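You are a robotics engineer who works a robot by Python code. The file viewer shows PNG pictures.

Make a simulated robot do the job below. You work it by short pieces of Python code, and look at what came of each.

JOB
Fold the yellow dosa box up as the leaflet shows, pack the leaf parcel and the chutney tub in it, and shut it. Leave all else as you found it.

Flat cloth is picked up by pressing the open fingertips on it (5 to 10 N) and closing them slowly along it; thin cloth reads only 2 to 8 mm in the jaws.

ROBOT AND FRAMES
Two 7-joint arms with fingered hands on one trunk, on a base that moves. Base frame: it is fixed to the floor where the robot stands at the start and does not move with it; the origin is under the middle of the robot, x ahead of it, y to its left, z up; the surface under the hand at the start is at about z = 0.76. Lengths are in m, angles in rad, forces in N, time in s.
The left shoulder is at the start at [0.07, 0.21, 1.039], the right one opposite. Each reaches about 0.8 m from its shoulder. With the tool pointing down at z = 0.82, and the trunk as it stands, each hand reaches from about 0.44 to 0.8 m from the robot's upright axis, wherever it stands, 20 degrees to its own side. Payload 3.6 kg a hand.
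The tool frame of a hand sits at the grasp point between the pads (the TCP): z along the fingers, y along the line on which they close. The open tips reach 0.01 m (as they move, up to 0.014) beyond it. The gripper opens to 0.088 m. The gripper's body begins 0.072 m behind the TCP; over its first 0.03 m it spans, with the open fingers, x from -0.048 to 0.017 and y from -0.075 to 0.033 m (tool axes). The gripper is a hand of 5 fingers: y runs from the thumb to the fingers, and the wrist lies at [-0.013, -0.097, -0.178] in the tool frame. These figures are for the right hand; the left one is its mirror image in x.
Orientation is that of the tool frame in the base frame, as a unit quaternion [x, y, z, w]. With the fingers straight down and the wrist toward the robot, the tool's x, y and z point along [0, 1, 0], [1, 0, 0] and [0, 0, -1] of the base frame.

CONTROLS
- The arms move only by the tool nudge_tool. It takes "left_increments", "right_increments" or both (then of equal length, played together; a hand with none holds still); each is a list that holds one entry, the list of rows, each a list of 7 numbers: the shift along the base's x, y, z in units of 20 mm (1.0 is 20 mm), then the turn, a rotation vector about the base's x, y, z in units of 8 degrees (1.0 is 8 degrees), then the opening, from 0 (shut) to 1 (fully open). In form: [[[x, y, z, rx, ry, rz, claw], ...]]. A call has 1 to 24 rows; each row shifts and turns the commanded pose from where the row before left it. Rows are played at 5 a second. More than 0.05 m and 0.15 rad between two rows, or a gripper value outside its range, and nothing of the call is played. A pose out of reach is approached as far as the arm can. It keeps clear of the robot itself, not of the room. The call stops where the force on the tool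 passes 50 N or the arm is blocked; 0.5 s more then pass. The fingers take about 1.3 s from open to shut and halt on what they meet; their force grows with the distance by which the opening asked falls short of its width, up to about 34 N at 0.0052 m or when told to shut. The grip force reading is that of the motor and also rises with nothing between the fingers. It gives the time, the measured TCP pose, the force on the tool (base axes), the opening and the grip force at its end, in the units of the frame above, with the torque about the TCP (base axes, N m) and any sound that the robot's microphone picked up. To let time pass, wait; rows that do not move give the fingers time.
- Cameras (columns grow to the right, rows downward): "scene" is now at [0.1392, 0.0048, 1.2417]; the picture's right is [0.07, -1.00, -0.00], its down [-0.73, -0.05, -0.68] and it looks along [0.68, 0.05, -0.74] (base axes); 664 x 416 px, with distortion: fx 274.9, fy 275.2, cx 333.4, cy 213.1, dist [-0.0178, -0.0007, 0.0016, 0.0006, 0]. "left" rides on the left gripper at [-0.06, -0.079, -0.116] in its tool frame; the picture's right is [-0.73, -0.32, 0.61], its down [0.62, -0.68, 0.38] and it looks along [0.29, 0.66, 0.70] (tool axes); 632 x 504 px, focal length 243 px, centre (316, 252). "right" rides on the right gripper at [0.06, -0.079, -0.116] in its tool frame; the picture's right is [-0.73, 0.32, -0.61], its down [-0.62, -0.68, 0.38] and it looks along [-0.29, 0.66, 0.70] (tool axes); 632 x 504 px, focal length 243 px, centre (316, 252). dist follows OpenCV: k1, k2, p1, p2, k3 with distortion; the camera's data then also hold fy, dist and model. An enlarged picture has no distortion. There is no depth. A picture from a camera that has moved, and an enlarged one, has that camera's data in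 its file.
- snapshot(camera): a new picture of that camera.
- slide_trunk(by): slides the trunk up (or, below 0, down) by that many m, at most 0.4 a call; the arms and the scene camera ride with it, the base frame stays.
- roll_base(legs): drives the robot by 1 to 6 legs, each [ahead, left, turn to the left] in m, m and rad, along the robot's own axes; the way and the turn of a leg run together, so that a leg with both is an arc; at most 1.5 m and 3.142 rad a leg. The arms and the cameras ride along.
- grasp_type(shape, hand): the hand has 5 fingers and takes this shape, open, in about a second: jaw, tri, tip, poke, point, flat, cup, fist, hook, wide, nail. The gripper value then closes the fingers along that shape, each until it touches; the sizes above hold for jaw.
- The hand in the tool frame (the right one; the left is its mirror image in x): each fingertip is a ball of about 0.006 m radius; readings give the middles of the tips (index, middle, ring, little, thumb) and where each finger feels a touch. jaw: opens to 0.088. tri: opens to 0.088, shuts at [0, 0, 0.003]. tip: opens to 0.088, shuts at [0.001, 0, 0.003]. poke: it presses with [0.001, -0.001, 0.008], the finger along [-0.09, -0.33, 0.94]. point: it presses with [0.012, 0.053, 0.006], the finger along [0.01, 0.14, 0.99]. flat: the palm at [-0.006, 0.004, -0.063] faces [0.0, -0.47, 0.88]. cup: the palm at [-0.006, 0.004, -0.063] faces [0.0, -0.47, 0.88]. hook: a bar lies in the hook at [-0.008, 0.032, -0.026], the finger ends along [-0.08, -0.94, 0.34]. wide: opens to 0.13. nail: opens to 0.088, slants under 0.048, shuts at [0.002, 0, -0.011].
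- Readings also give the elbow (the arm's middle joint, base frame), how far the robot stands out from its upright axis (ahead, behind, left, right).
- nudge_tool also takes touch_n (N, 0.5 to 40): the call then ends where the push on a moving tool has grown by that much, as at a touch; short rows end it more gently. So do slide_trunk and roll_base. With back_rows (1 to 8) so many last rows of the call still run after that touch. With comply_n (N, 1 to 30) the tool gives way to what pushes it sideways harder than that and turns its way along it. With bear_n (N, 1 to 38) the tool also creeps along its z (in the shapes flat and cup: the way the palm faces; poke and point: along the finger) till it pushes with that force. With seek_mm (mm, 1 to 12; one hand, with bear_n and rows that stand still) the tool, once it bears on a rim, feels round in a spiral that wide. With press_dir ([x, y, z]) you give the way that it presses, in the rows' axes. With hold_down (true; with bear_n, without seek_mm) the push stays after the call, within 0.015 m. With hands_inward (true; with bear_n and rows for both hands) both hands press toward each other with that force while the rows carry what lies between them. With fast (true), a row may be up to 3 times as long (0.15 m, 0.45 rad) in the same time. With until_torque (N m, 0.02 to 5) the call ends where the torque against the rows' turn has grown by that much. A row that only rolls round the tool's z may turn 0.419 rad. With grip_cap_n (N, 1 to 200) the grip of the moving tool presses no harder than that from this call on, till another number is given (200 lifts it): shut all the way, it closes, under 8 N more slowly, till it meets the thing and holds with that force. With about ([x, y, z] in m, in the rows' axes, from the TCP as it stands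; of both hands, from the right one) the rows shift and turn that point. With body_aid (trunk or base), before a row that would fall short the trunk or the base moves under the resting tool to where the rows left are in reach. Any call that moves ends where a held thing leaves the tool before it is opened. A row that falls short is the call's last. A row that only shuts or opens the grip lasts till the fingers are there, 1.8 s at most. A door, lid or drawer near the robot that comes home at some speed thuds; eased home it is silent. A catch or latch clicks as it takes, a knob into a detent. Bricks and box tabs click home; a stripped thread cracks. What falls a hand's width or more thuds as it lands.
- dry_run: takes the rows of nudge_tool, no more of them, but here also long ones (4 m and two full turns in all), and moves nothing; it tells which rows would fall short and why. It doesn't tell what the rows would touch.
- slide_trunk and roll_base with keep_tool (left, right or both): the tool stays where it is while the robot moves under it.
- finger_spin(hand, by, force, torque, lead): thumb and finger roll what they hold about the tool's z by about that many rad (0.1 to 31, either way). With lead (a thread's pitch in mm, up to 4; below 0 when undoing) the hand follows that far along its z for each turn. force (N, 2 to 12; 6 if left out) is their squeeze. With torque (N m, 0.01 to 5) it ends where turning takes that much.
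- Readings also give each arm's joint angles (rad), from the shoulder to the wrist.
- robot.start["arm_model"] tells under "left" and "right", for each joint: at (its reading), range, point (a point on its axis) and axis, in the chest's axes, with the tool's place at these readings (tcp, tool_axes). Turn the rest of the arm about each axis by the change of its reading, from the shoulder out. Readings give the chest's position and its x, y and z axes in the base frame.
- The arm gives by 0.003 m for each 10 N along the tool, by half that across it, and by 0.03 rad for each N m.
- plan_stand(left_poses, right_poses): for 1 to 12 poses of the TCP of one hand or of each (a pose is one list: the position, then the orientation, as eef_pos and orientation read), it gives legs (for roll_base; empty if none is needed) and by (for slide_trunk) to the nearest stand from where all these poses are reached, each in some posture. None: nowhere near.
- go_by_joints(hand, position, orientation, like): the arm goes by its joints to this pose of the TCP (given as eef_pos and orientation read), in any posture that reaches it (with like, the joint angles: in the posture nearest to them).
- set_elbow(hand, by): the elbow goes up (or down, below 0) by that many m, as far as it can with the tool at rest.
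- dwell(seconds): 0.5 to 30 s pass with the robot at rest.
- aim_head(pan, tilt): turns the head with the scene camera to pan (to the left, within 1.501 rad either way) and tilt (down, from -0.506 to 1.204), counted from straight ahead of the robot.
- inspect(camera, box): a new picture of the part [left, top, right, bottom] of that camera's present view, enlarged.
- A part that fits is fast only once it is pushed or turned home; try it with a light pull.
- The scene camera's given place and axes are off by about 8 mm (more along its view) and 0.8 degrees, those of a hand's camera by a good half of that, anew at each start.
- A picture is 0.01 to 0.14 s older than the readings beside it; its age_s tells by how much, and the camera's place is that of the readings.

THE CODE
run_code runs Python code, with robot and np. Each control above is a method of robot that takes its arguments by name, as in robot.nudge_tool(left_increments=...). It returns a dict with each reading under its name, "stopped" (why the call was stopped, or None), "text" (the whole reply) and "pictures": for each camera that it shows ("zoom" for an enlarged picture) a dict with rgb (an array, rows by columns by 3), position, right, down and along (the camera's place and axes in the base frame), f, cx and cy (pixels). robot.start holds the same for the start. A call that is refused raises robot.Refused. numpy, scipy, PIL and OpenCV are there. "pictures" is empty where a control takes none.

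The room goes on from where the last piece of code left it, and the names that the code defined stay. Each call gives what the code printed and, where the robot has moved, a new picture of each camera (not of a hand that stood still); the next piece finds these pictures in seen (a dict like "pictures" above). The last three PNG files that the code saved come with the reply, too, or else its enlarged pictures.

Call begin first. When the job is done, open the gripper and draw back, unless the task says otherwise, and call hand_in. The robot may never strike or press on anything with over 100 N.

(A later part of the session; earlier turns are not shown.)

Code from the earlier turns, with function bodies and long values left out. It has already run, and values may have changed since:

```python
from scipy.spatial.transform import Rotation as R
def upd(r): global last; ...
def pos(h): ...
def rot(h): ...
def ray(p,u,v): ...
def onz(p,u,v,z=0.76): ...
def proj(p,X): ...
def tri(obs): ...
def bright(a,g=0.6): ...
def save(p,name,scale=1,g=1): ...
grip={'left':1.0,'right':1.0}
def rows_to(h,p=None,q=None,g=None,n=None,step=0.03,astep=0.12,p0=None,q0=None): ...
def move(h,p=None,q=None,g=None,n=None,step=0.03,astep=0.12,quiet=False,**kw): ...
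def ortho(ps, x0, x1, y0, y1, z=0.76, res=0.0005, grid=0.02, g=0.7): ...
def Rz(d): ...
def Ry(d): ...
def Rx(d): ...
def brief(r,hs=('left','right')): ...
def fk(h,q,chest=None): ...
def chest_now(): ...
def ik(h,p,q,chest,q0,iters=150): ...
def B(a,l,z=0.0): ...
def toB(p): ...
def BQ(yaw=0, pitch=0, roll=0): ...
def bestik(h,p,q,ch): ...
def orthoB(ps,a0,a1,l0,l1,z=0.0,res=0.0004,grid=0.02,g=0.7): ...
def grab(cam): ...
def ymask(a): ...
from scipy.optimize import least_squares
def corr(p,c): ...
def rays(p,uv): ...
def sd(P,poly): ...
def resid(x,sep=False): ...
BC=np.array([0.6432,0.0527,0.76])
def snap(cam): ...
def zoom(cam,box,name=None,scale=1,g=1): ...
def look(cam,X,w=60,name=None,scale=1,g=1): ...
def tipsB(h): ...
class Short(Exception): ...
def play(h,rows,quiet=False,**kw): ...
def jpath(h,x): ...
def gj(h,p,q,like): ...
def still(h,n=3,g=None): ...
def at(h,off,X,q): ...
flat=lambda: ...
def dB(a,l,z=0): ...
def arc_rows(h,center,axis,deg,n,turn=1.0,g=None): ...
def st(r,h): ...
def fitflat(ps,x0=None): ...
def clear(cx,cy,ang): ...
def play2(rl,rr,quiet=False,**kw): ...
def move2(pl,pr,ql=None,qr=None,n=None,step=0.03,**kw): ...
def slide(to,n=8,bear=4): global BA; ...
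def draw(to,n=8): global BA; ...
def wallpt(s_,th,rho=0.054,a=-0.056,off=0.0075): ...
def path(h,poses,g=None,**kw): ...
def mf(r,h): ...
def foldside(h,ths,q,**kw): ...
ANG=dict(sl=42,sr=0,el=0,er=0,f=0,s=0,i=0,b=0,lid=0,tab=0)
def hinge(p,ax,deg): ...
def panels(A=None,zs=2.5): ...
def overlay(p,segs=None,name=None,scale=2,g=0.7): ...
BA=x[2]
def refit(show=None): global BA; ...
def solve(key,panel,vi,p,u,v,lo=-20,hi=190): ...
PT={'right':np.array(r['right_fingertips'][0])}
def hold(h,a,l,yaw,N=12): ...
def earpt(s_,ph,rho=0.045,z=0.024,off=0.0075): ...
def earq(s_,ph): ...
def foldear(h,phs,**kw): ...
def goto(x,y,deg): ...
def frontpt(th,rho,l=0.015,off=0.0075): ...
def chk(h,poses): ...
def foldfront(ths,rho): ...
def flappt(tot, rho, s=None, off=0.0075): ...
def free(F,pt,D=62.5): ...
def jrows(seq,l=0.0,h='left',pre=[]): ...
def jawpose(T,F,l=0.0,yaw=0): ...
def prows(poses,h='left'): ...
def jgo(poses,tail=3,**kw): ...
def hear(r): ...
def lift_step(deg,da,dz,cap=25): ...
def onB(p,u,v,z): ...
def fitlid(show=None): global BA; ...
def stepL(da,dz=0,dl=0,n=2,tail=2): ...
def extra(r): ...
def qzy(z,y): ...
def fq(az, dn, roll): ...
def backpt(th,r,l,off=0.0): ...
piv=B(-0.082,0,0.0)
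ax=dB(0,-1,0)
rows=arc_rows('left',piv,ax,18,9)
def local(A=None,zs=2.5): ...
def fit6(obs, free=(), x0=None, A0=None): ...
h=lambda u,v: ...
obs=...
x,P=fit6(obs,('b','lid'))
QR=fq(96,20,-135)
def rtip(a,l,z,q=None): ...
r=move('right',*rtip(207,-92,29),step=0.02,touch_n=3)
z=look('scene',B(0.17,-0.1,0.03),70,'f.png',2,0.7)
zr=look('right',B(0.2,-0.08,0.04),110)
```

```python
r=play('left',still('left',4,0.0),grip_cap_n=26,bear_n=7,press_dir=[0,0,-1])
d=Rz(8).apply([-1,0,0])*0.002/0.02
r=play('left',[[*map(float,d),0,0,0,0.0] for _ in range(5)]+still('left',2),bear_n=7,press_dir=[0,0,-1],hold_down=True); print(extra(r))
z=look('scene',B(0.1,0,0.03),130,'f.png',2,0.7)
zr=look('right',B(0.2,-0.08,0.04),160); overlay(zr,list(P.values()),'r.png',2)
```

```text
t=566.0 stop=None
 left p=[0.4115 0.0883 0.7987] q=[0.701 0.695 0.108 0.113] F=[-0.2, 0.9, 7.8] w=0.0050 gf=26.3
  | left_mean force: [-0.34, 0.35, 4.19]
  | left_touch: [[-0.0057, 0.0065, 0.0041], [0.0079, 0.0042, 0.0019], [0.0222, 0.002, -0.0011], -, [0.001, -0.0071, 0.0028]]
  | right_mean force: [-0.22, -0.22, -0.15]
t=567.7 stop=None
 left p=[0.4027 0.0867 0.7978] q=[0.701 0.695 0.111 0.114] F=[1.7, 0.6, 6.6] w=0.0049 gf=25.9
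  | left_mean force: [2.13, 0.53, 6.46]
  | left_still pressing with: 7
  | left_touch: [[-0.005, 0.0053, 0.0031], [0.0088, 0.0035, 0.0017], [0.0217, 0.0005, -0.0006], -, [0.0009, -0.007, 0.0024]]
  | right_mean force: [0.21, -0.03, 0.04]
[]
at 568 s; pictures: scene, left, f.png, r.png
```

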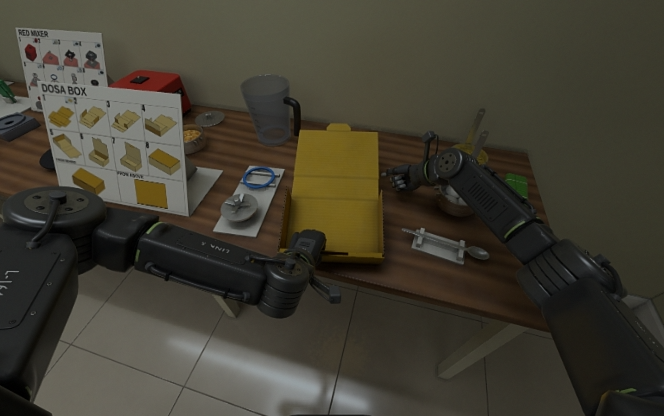

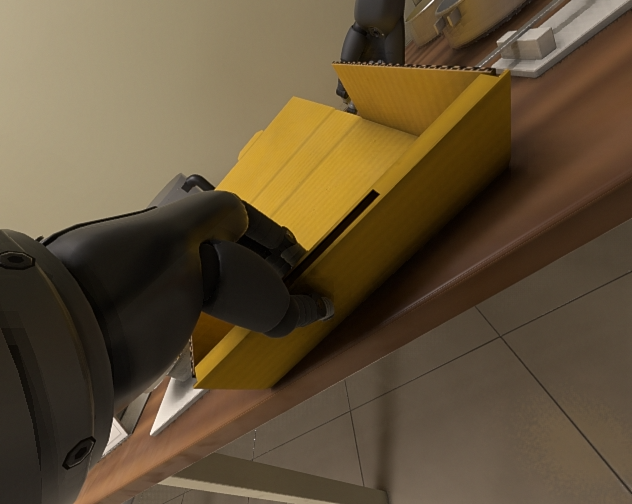

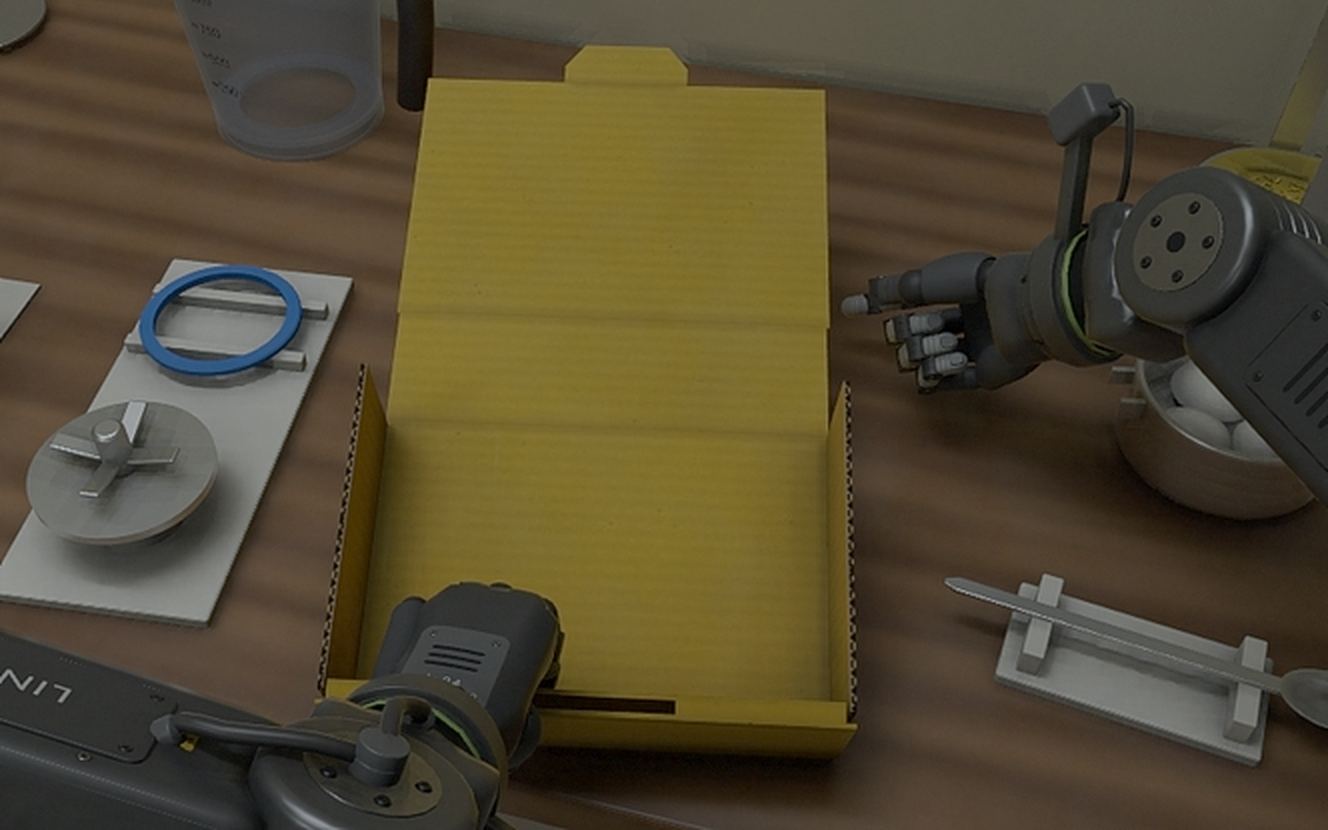

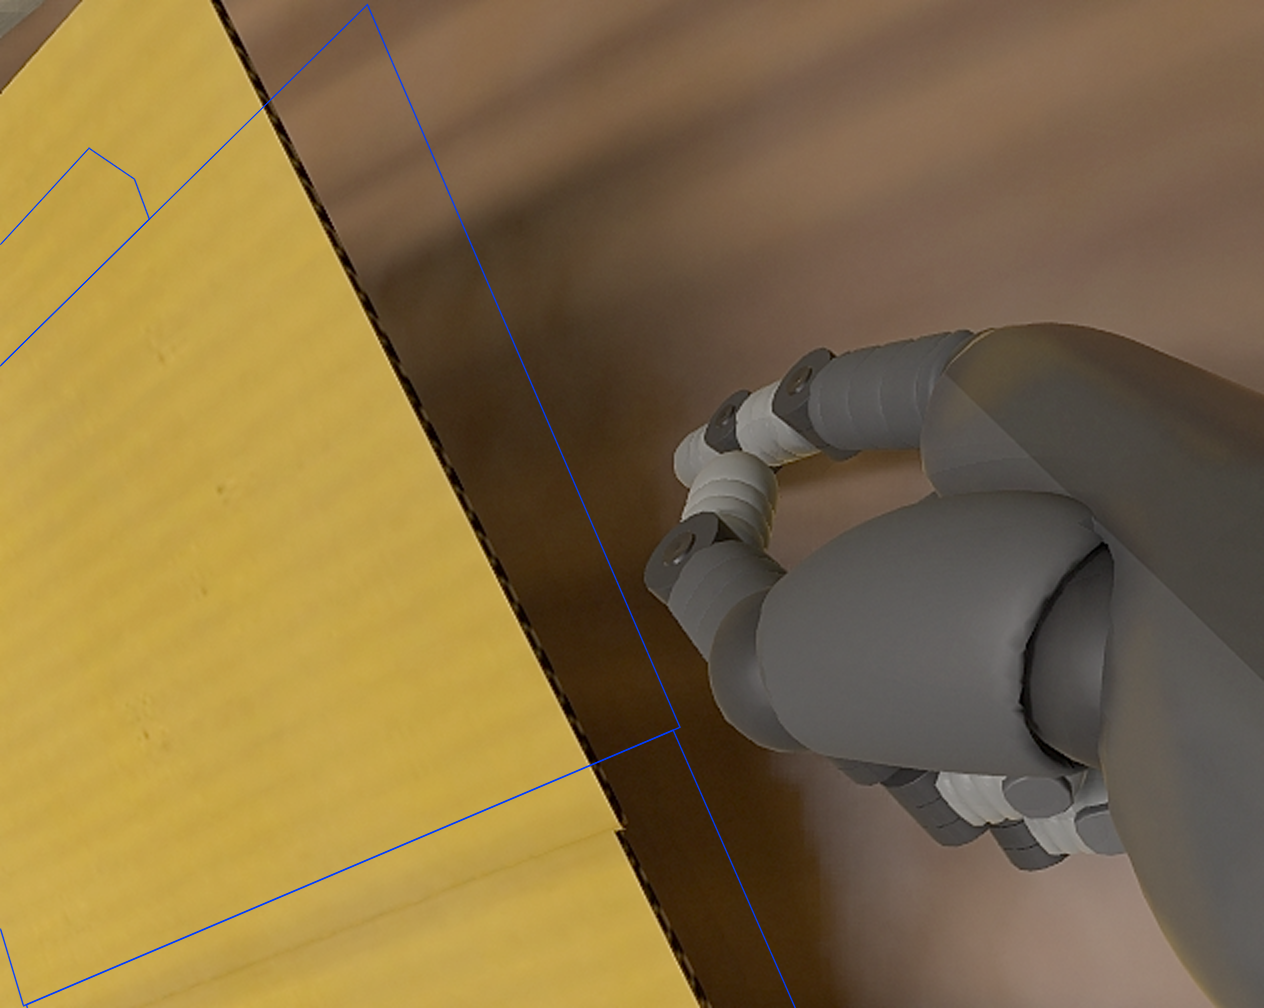

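```python
obs=[(z,'f',2,*h(856,727)),(z,'sr',1,*h(848,382)),(z,'sl',1,*h(362,365)),(z,'b',0,*h(388,422)),(z,'b',3,*h(828,435)),(z,'lid',0,*h(398,312)),(z,'lid',3,*h(830,327)),(z,'lid',1,*h(428,77)),(z,'lid',2,*h(826,90)),(zr,'lid',3,*h(622,825))]
x,P=fit6(obs,('b','lid'))
for k in ('base','b','lid','sr'): print(k,(np.array([toB(v) for v in P[k]])*1000).round(0).tolist())
zr=look('right',B(0.2,-0.08,0.04),220); overlay(zr,list(P.values()),'r.png',2)
```

```text
t [-8.5 12.9 22.8] rot [  1.4 -18.1   8.3] {'b': np.float64(-5.1), 'lid': np.float64(4.1)} res 2.3
base [[51.0, 134.0, 50.0], [-101.0, 112.0, -1.0], [-68.0, -108.0, -1.0], [84.0, -86.0, 49.0]]
b [[51.0, 134.0, 50.0], [114.0, 143.0, 64.0], [146.0, -77.0, 64.0], [84.0, -86.0, 49.0]]
lid [[113.0, 145.0, 64.0], [263.0, 167.0, 111.0], [296.0, -56.0, 111.0], [146.0, -78.0, 64.0]]
sr [[83.0, -86.0, 49.0], [64.0, -89.0, 108.0], [-84.0, -111.0, 59.0], [-64.0, -108.0, 0.0]]
at 568 s; pictures: r.png
```

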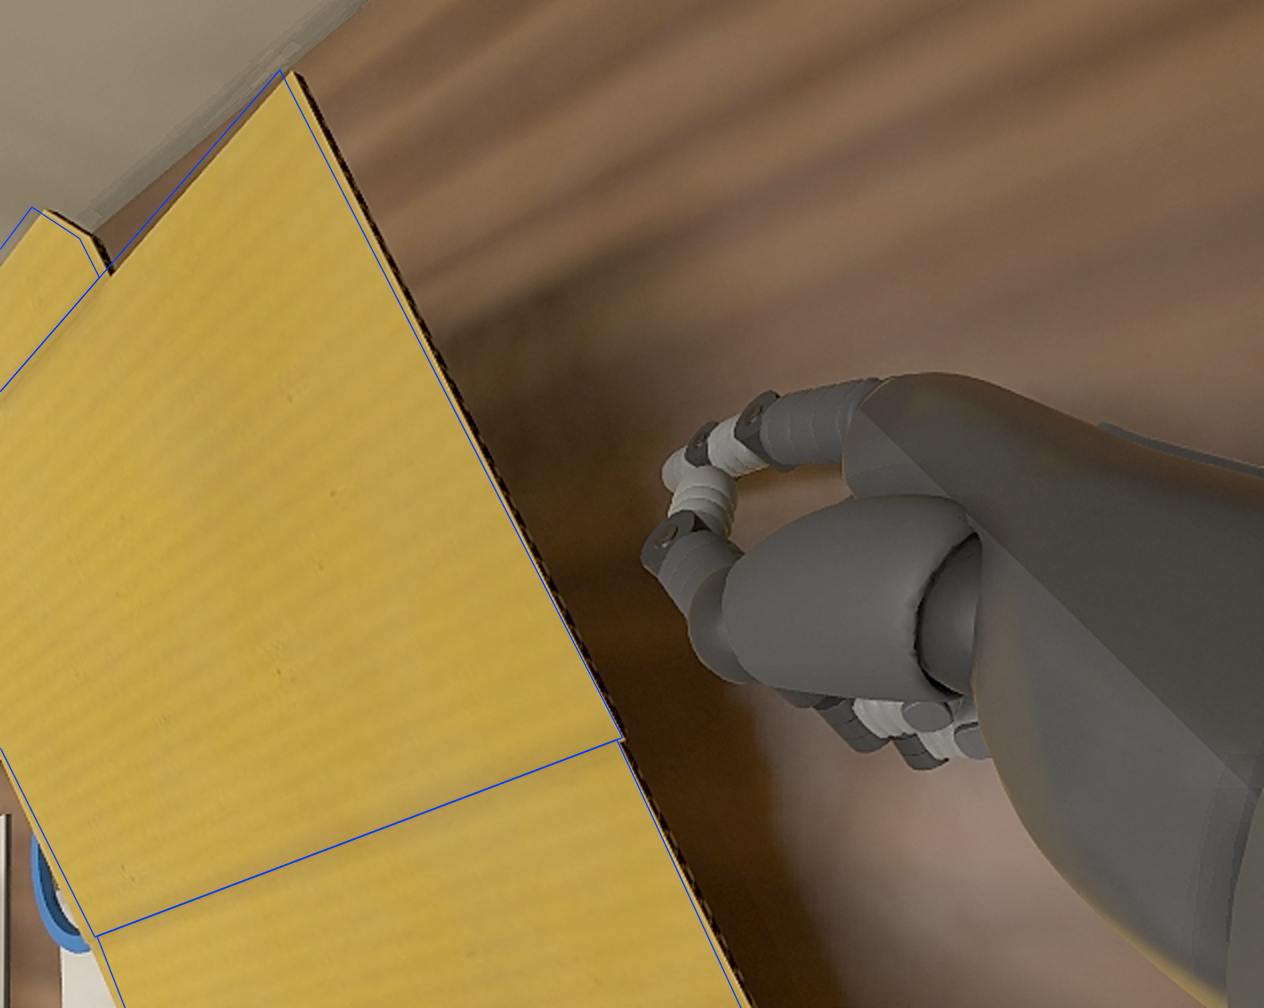

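```python
QR=fq(98,15,-135)
r=move('right',*rtip(203,-92,67),quiet=True)
r=move('right',*rtip(198,-56,67),step=0.015,quiet=True); print(tipsB('right')[[0,4]].round(1),r['right_force'],r.get('right_touch'))
r=move('right',*rtip(198,-56,73),step=0.015); print(tipsB('right')[[0,4]].round(1))
z=look('scene',B(0.17,-0.07,0.07),60,'f.png',2,0.7)
zr=look('right',B(0.2,-0.08,0.07),160); overlay(zr,list(P.values()),'r.png',2)
```

```text
[[196.6 -53.7  68. ]
 [180.8 -72.3  94.2]] [0.2, -0.7, 0.1] None
t=570.6 stop=None
 right p=[0.6472 0.0081 0.8642] q=[ 0.713  0.352  0.195 -0.574] F=[-0.4, -1.6, -1.3] w=0.0001 gf=0.1
  | left_still pressing with: 7
  | left_touch: [[-0.0055, 0.0051, 0.0031], [0.0084, 0.0036, 0.0018], [0.0223, 0.0007, -0.0007], -, [0.0, -0.0076, 0.0029]]
  | right_touch: [[0.0138, 0.0431, -0.0199], -, -, -, -]
[[197.2 -54.3  73.9]
 [181.1 -72.6 100.3]]
at 571 s; pictures: scene, right, f.png, r.png
```

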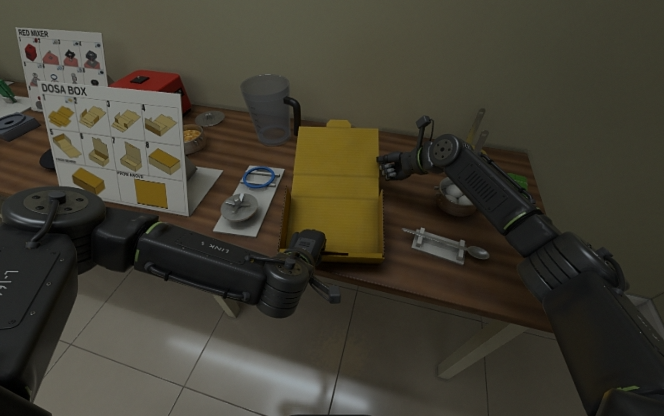

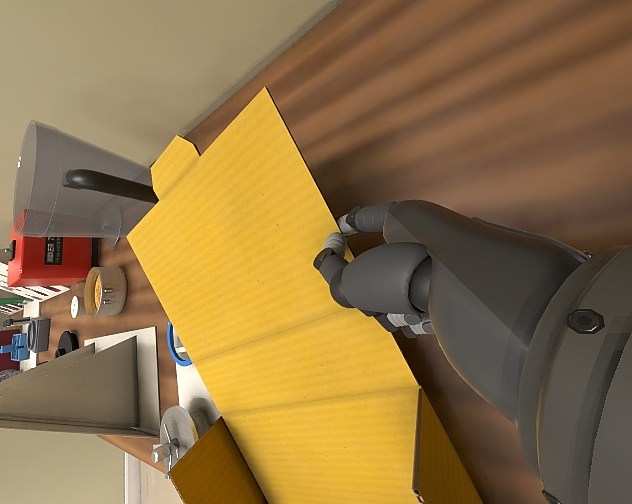

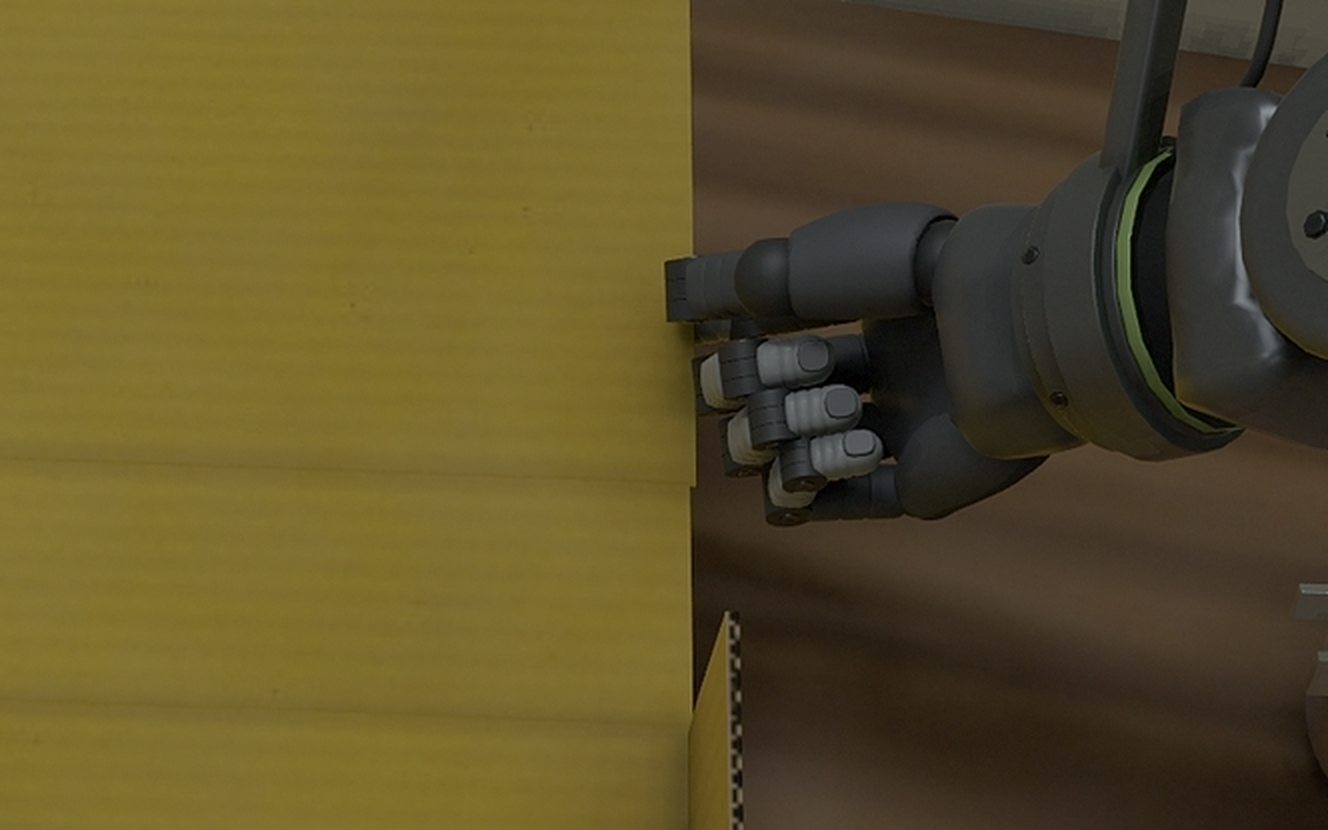

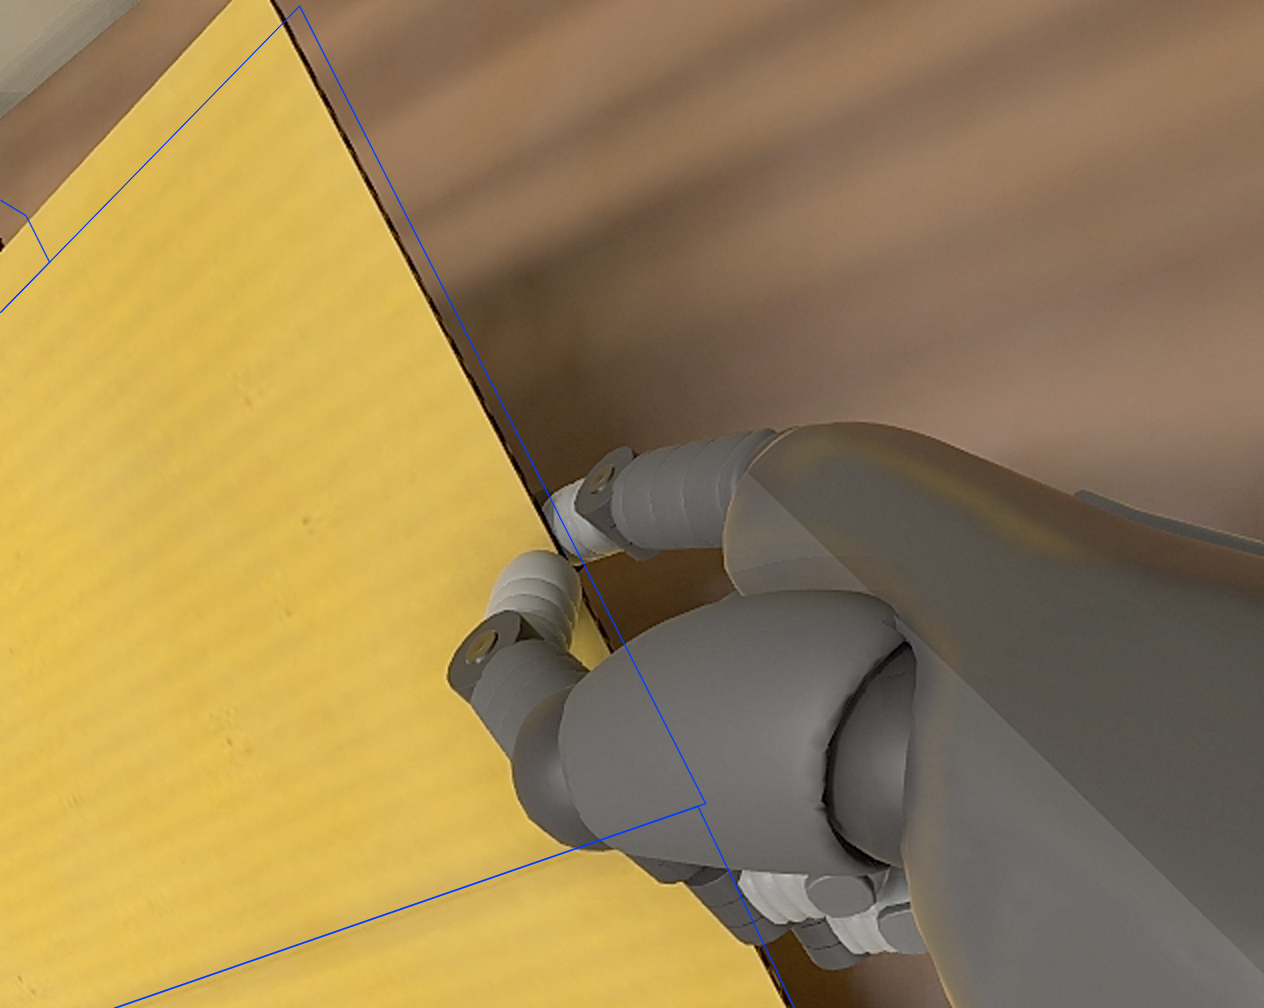

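```python
QR=fq(98,2,-135)
chk('right',[rtip(230,-52,78),rtip(260,-47,88)])
rows=rows_to('right',*rtip(198,-58,67,fq(98,10,-135)))
r=path('right',[rtip(198,-58,67,fq(98,10,-135)),rtip(230,-54,77),rtip(258,-48,87),rtip(258,-47,95)],tail=2); brief(r,('right',))
print(tipsB('right')[[0,4]].round(1))
zr=look('right',B(0.24,-0.06,0.09),200); overlay(zr,list(P.values()),'r.png',2)
```

```text
[ 0.184 -0.056  0.108] [ 1.07  0.29 -0.67  0.53  1.78 -0.98  0.88] 0.0000 0.44 [ 0.35 -0.23  0.98]
   [ 0.214 -0.051  0.118] [ 1.28  0.12 -0.58  0.03  1.78 -1.05  0.62] 0.0228 0.00 [ 0.35 -0.21  1.01]
t=572.2 stop=None
 right p=[0.6932 0.007  0.87  ] q=[-0.644 -0.32  -0.22   0.659] F=[-1.0, -0.1, -0.6] w=0.0001 gf=0.0
  | left_still pressing with: 7
  | left_touch: [[-0.0045, 0.0046, 0.0032], [0.0096, 0.003, 0.0015], [0.0221, 0.0008, -0.0013], -, [0.0004, -0.0074, 0.0027]]
  | right hand out of reach, approached as far as the arm can: row 4 (row 4: the arm is stretched; short by 0.006 m and 0.0 rad)
Traceback (most recent call last):
  File "code115", line 4, in <module>
    r=path('right',[rtip(198,-58,67,fq(98,10,-135)),rtip(230,-54,77),rtip(258,-48,87),rtip(258,-47,95)],tail=2); brief(r,('right',))
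  File "code48", line 12, in path
    return play(h,rows+still(h,tail),quiet=True,**kw)
  File "code23", line 9, in play
    brief(r,(h,)); raise Short()
                   ^^^^^^^^^^^^^
Short
at 572 s; pictures: scene, right
```

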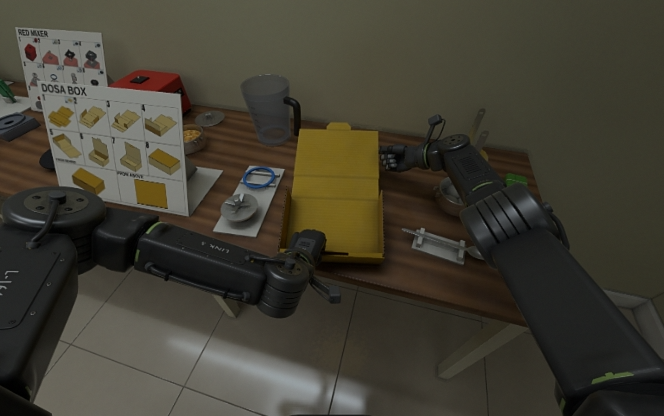

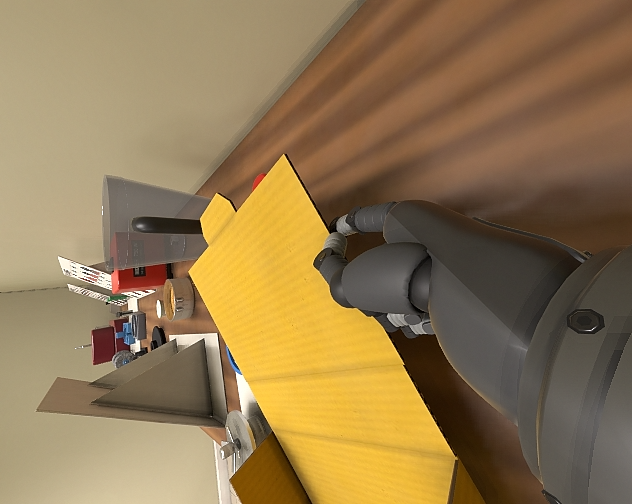

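```python
print(tipsB('right')[[0,4]].round(1))
r=move('right',*rtip(235,-52,87),n=4); print(tipsB('right')[[0,4]].round(1),r['right_joint angles'])
r=play('left',still('left',3,0.3)+still('left',2,0.4)); grip['left']=0.4
print(tipsB('left').round(1))
z=look('scene',B(0.1,0,0.03),130,'f.png',2,0.7)
```

```text
[[242.2 -48.2  78.6]
 [227.1 -72.2 100.6]]
t=573.9 stop=None
 right p=[0.6854 0.0047 0.8775] q=[-0.645 -0.316 -0.224  0.659] F=[0.4, 0.0, -0.1] w=0.0001 gf=0.0
  | left_still pressing with: 7
  | left_touch: [[-0.0046, 0.0054, 0.0029], [0.0094, 0.0027, 0.0018], [0.0224, 0.0007, 0.0005], -, [-0.0001, -0.0078, 0.0031]]
  | right_touch: [[0.014, 0.0438, -0.0148], -, -, -, -]
[[234.4 -51.   86.1]
 [219.1 -74.8 108. ]] [1.094, 0.316, -0.745, 0.552, 1.843, -0.96, 0.901]
t=576.1 stop=None
 left p=[0.4026 0.0877 0.7953] q=[0.702 0.695 0.108 0.113] F=[0.2, -0.4, 0.7] w=0.0341 gf=0.1
  | left_mean force: [-0.04, 0.07, 1.42]
  | right_mean force: [-0.11, -0.09, -0.33]
[[ -73.4   20.6   38.1]
 [ -71.1   34.6   37.6]
 [ -73.4   48.7   40.2]
 [ -74.6   61.1   51.2]
 [-118.3   25.7   23.8]]
at 576 s; pictures: scene, right, left, f.png
```

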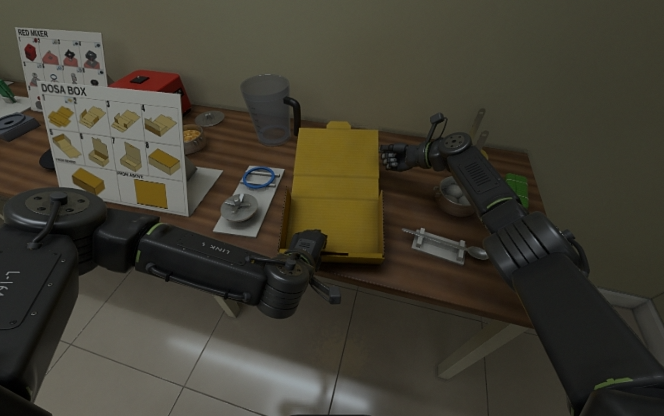

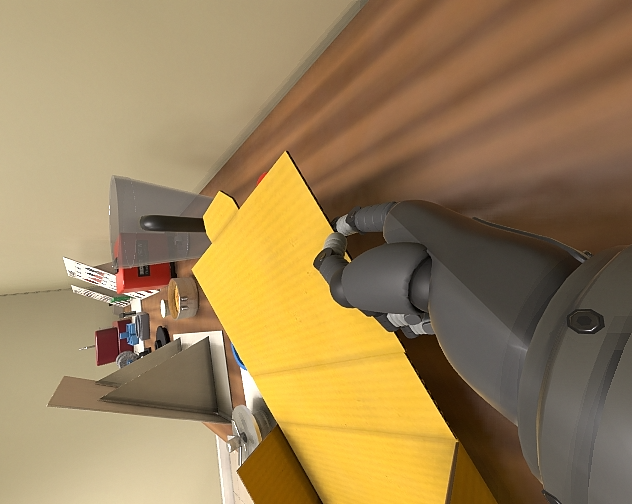

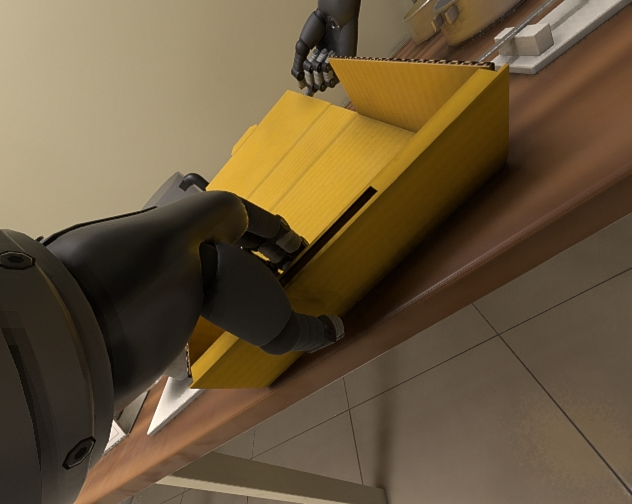

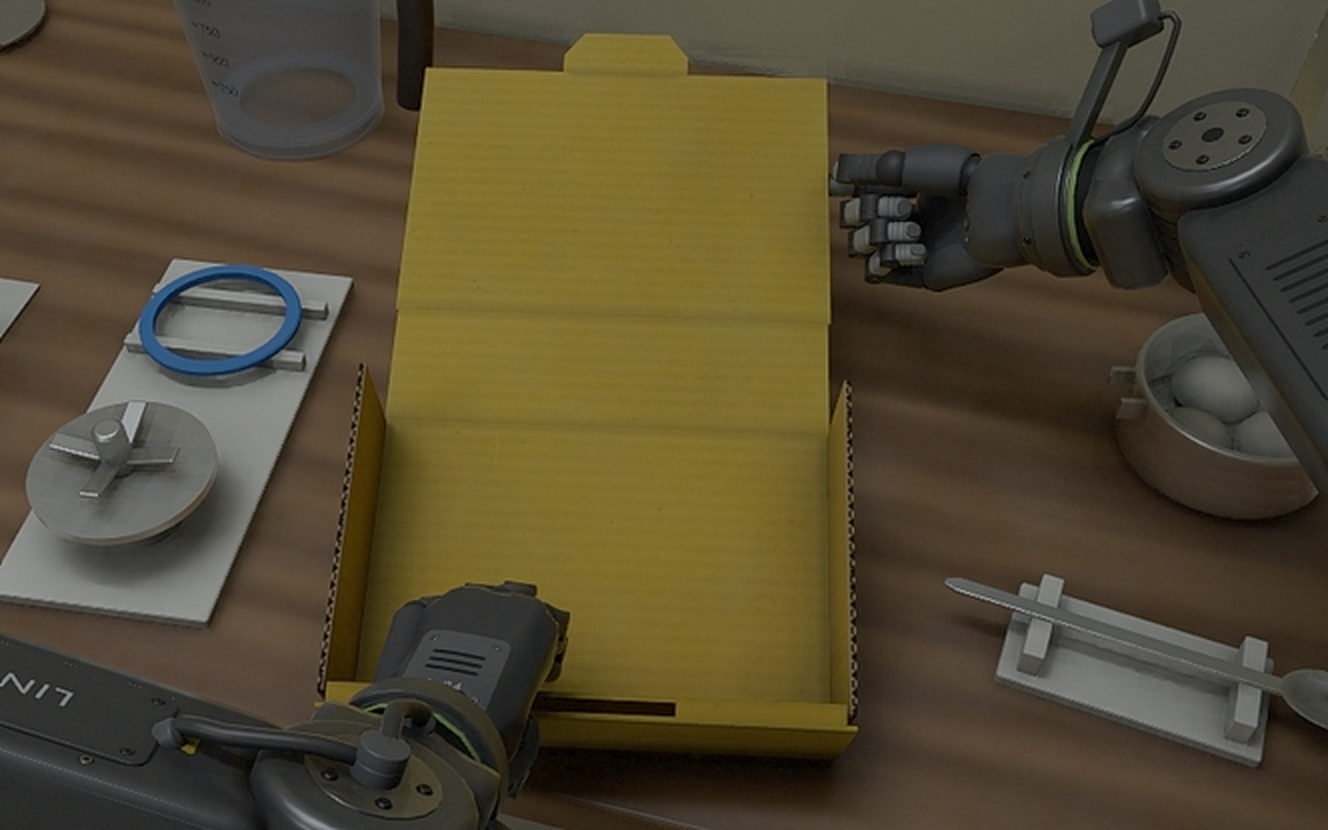

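```python
r=move('left',pos('left')-rot('left').apply([0,0,0.065]),quiet=True)
c=B(-0.0048,0.0136,0); BC[:2]=c[:2]; BA=BA+8.3; print(BC,BA)
q=BQ(-50)
chk('left',[(B(-0.03,0.03,0.12),BQ(-25)),(B(0,0.02,0.11),q),(B(0,0.02,-0.005),q)])
r=move('left',B(-0.01,0.02,0.11),q,quiet=True)
r=upd(robot.grasp_type(shape='fist',hand='left')); grip['left']=1
r=move('left',B(0.0,0.02,0.03),q,quiet=True)
print(tipsB('right')[0],tipsB('left')[4])
```

```text
[0.4929 0.0754 0.762 ] 8.058523102432089
   [-0.03  0.03  0.12] [ 1.72  0.54 -1.9   1.88  1.03 -0.91  1.1 ] 0.0000 0.51 [0.22 0.38 1.14]
   [0.   0.02 0.11] [ 1.57  0.52 -1.74  1.62  1.41 -0.76  0.24] 0.0000 0.65 [0.22 0.38 1.1 ]
   [ 0.     0.02  -0.005] [ 1.26  0.47 -1.67  1.47  1.2  -0.67  0.17] 0.0000 0.74 [0.22 0.36 1.02]
[227.8546 -98.7203  85.7919] [-3.511  -4.2565 44.4779]
at 583 s; pictures: scene, left
```

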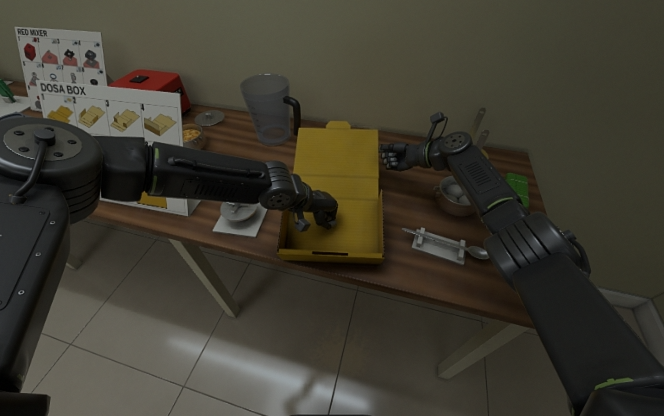

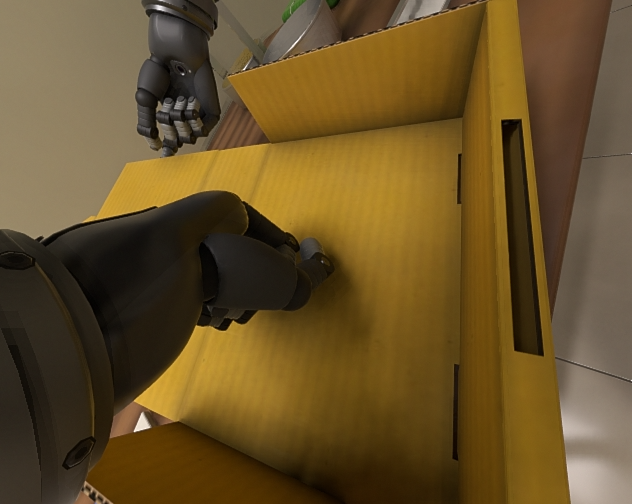

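```python
r=move('left',B(0.004,0.02,-0.003),step=0.008,touch_n=7); print(extra(r))
r=play('left',still('left',7),bear_n=12,hold_down=True,press_dir=[0,0,-1])
z=look('scene',B(0.1,0,0.03),130); 
ANG['b']=30; ANG['lid']=8
overlay(z,None,'f.png',2)
```

```text
t=584.9 stop=None
 left p=[0.4937 0.0972 0.7621] q=[ 0.913  0.408 -0.001  0.002] F=[-0.1, -1.9, 4.1] w=0.0806 gf=0.1
  | left_touch: [-, -, -, -, [-0.0129, 0.0145, -0.011]]
  | right_touch: [[0.0117, 0.0474, -0.0109], -, -, -, -]
[]
t=586.9 stop=None
 left p=[0.494  0.0991 0.7523] q=[ 0.913  0.407 -0.001  0.004] F=[0.4, 1.0, 7.2] w=0.0806 gf=0.0
  | left_mean force: [0.73, -0.65, 5.59]
  | left_still pressing with: 12
  | left_touch: [-, -, -, -, [-0.0129, 0.0138, -0.01]]
  | right_mean force: [0.29, -0.1, -1.56]
  | right_touch: [[0.0129, 0.0482, -0.0075], -, -, -, -]
at 587 s; pictures: scene, left, f.png
```

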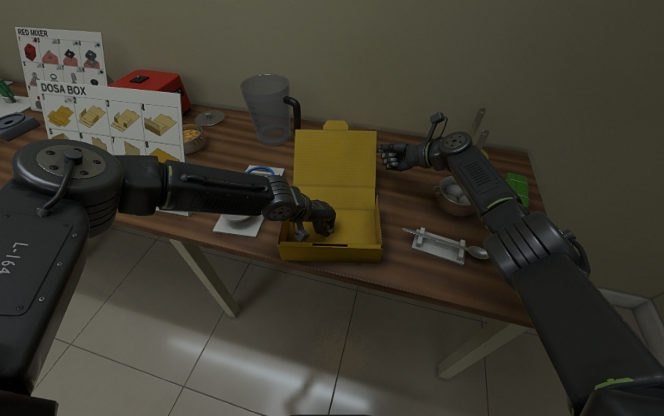

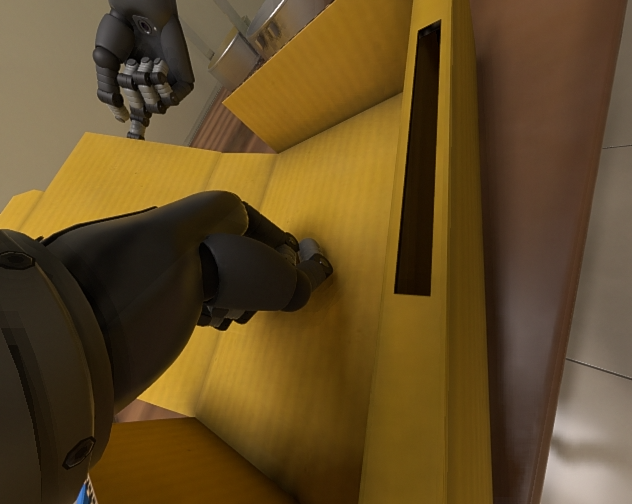

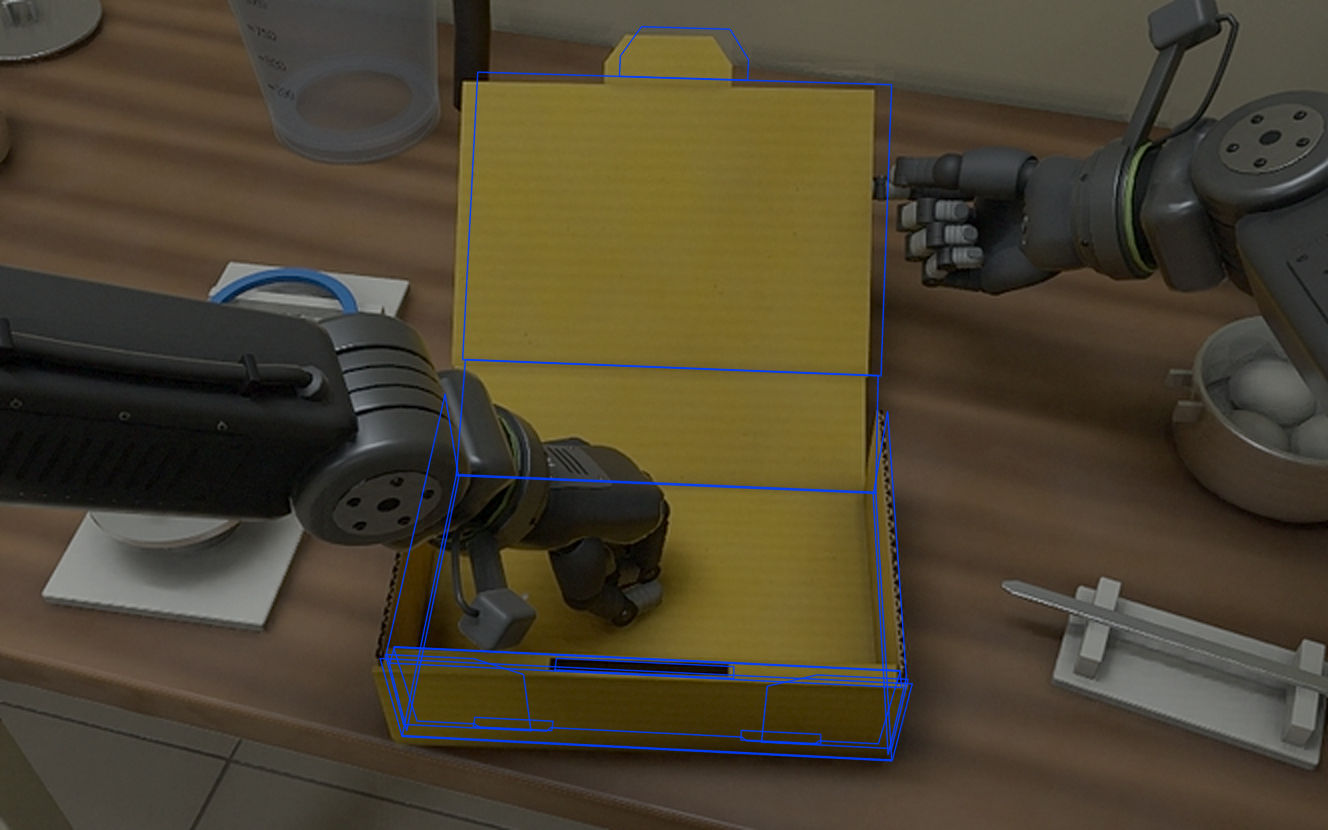

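```python
def fit3(obs,free=()):
    global BA
    BC0=BC.copy(); BA0=BA; A=dict(ANG)
    def setx(x):
        global BA
        BC[:2]=BC0[:2]+x[:2]; BA=BA0+x[2]; ANG.update({k:x[3+i] for i,k in enumerate(free)})
    def f(x):
        setx(x); P=panels(None,1.3); return np.concatenate([proj(p,P[k][i])[0]-[u,v] for p,k,i,u,v in obs])
    s=least_squares(f,np.r_[0,0,0,[A[k] for k in free]],x_scale=[.003,.003,.5]+[2]*len(free),loss='soft_l1'); setx(s.x)
    print('BC',BC.round(4),'BA %.2f'%BA,{k:round(float(ANG[k]),1) for k in free},'res',s.fun.round(1))
obs=[(z,'f',2,*h(903,688)),(z,'f',1,*h(376,666)),(z,'f',0,*h(397,740)),(z,'sr',1,*h(881,412)),(z,'b',3,*h(866,491)),(z,'lid',0,*h(453,364)),(z,'lid',3,*h(868,377)),(z,'lid',1,*h(461,81)),(z,'lid',2,*h(874,90))]
fit3(obs,('b','lid','sr'))
print(tipsB('right')[0])
t=tipsB('right')[0]
QR=fq(90,2,-135)
r=move('right',*rtip(t[0],-97,t[2]),n=4); print(tipsB('right')[0])
```

```text
BC [0.4913 0.0787 0.762 ] BA 9.02 {'b': 26.5, 'lid': 10.4, 'sr': 89.4} res [ 1.8 -2.1 -1.6 -0.  -0.9  1.4  0.  -1.1 -0.2  0.4 -0.3  0.7  0.2 -0.2  1.8 -0.1  0.2 -0.2]
[ 226.0485 -106.4791   88.539 ]
t=588.4 stop=None
 right p=[0.686  0.015  0.8791] q=[-0.641 -0.33  -0.215  0.659] F=[1.1, -2.1, -0.8] w=0.0807 gf=0.1
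  | left_still pressing with: 12
  | left_touch: [-, -, -, -, [-0.012, 0.0143, -0.0098]]
  | right_touch: [[0.0124, 0.043, -0.0188], -, -, -, -]
[226.9448 -94.3936  87.7315]
at 588 s; pictures: scene, right
```

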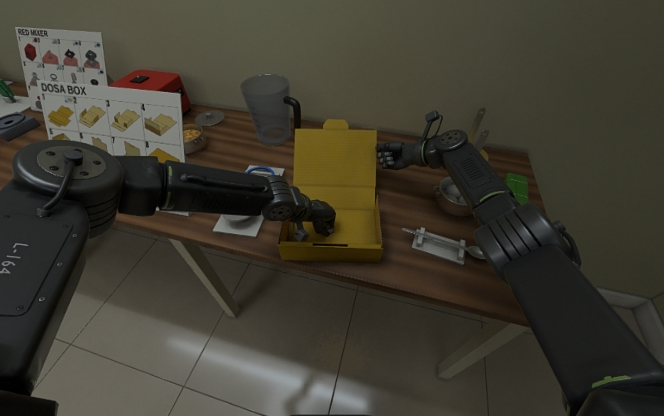

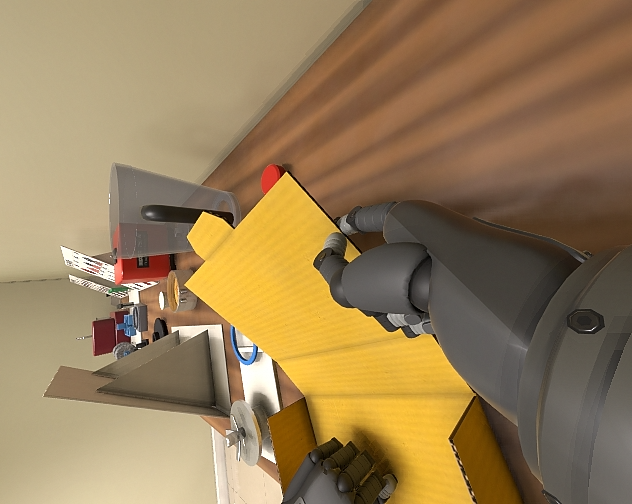

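```python
def rp(th,r,l=-0.096,q=None,off=0.0085):
    q=QR if q is None else q
    return at('right',PT['right'],backpt(th,r,l,off),q),q
poses=[rp(th,r) for th,r in zip(np.linspace(38,80,8),np.linspace(0.165,0.13,8))]
chk('right',poses[::3]+[rp(96,0.125)])
rows=[];pp,qq=pos('right'),rot('right')
for p,q in poses: rows+=rows_to('right',p,q,None,None,step=0.02,p0=pp,q0=qq); pp,qq=p,q
d=robot.dry_run(right_increments=[rows])['text']; print(d[:200])
if 'every row' in d:
    r=play('right',rows+still('right',2))
    z=look('scene',B(0.05,0,0.1),140); ANG['b']=76; ANG['lid']=9
    overlay(z,None,'f.png',2)
```

```text
[ 0.171 -0.093  0.126] [ 1.06  0.34 -0.71  0.67  1.77 -0.98  0.98] 0.0000 0.44 [ 0.34 -0.25  0.98]
   [ 0.126 -0.093  0.151] [ 0.93  0.53 -0.75  1.14  1.7  -0.9   1.28] 0.0000 0.51 [ 0.32 -0.31  0.96]
   [ 0.081 -0.093  0.158] [ 0.83  0.67 -0.76  1.43  1.65 -0.84  1.46] 0.0000 0.57 [ 0.3  -0.35  0.95]
   [ 0.031 -0.093  0.156] [ 0.73  0.8  -0.76  1.68  1.59 -0.76  1.61] 0.0000 0.65 [ 0.27 -0.39  0.95]
every row is in reach
right fingertips at the last pose, as now bent (base frame): [[0.614, 0.003, 0.89], [0.567, -0.052, 0.919], [0.558, -0.059, 0.912], [0.551, -0.065, 0.905], [0.601, -0.021, 0.912]
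t=591.0 stop=None
 right p=[ 0.5697 -0.0028  0.9213] q=[-0.64  -0.329 -0.216  0.66 ] F=[1.7, -0.7, 0.7] w=0.0807 gf=0.2
  | left_mean force: [-0.15, 2.41, 13.14]
  | left_still pressing with: 12
  | left_touch: [-, -, -, -, [-0.0128, 0.014, -0.0099]]
  | right_mean force: [1.22, -0.46, 1.39]
  | right_touch: [[0.0076, 0.0445, -0.0209], -, -, -, [0.0192, 0.0316, -0.0189]]
at 591 s; pictures: scene, right, f.png
```

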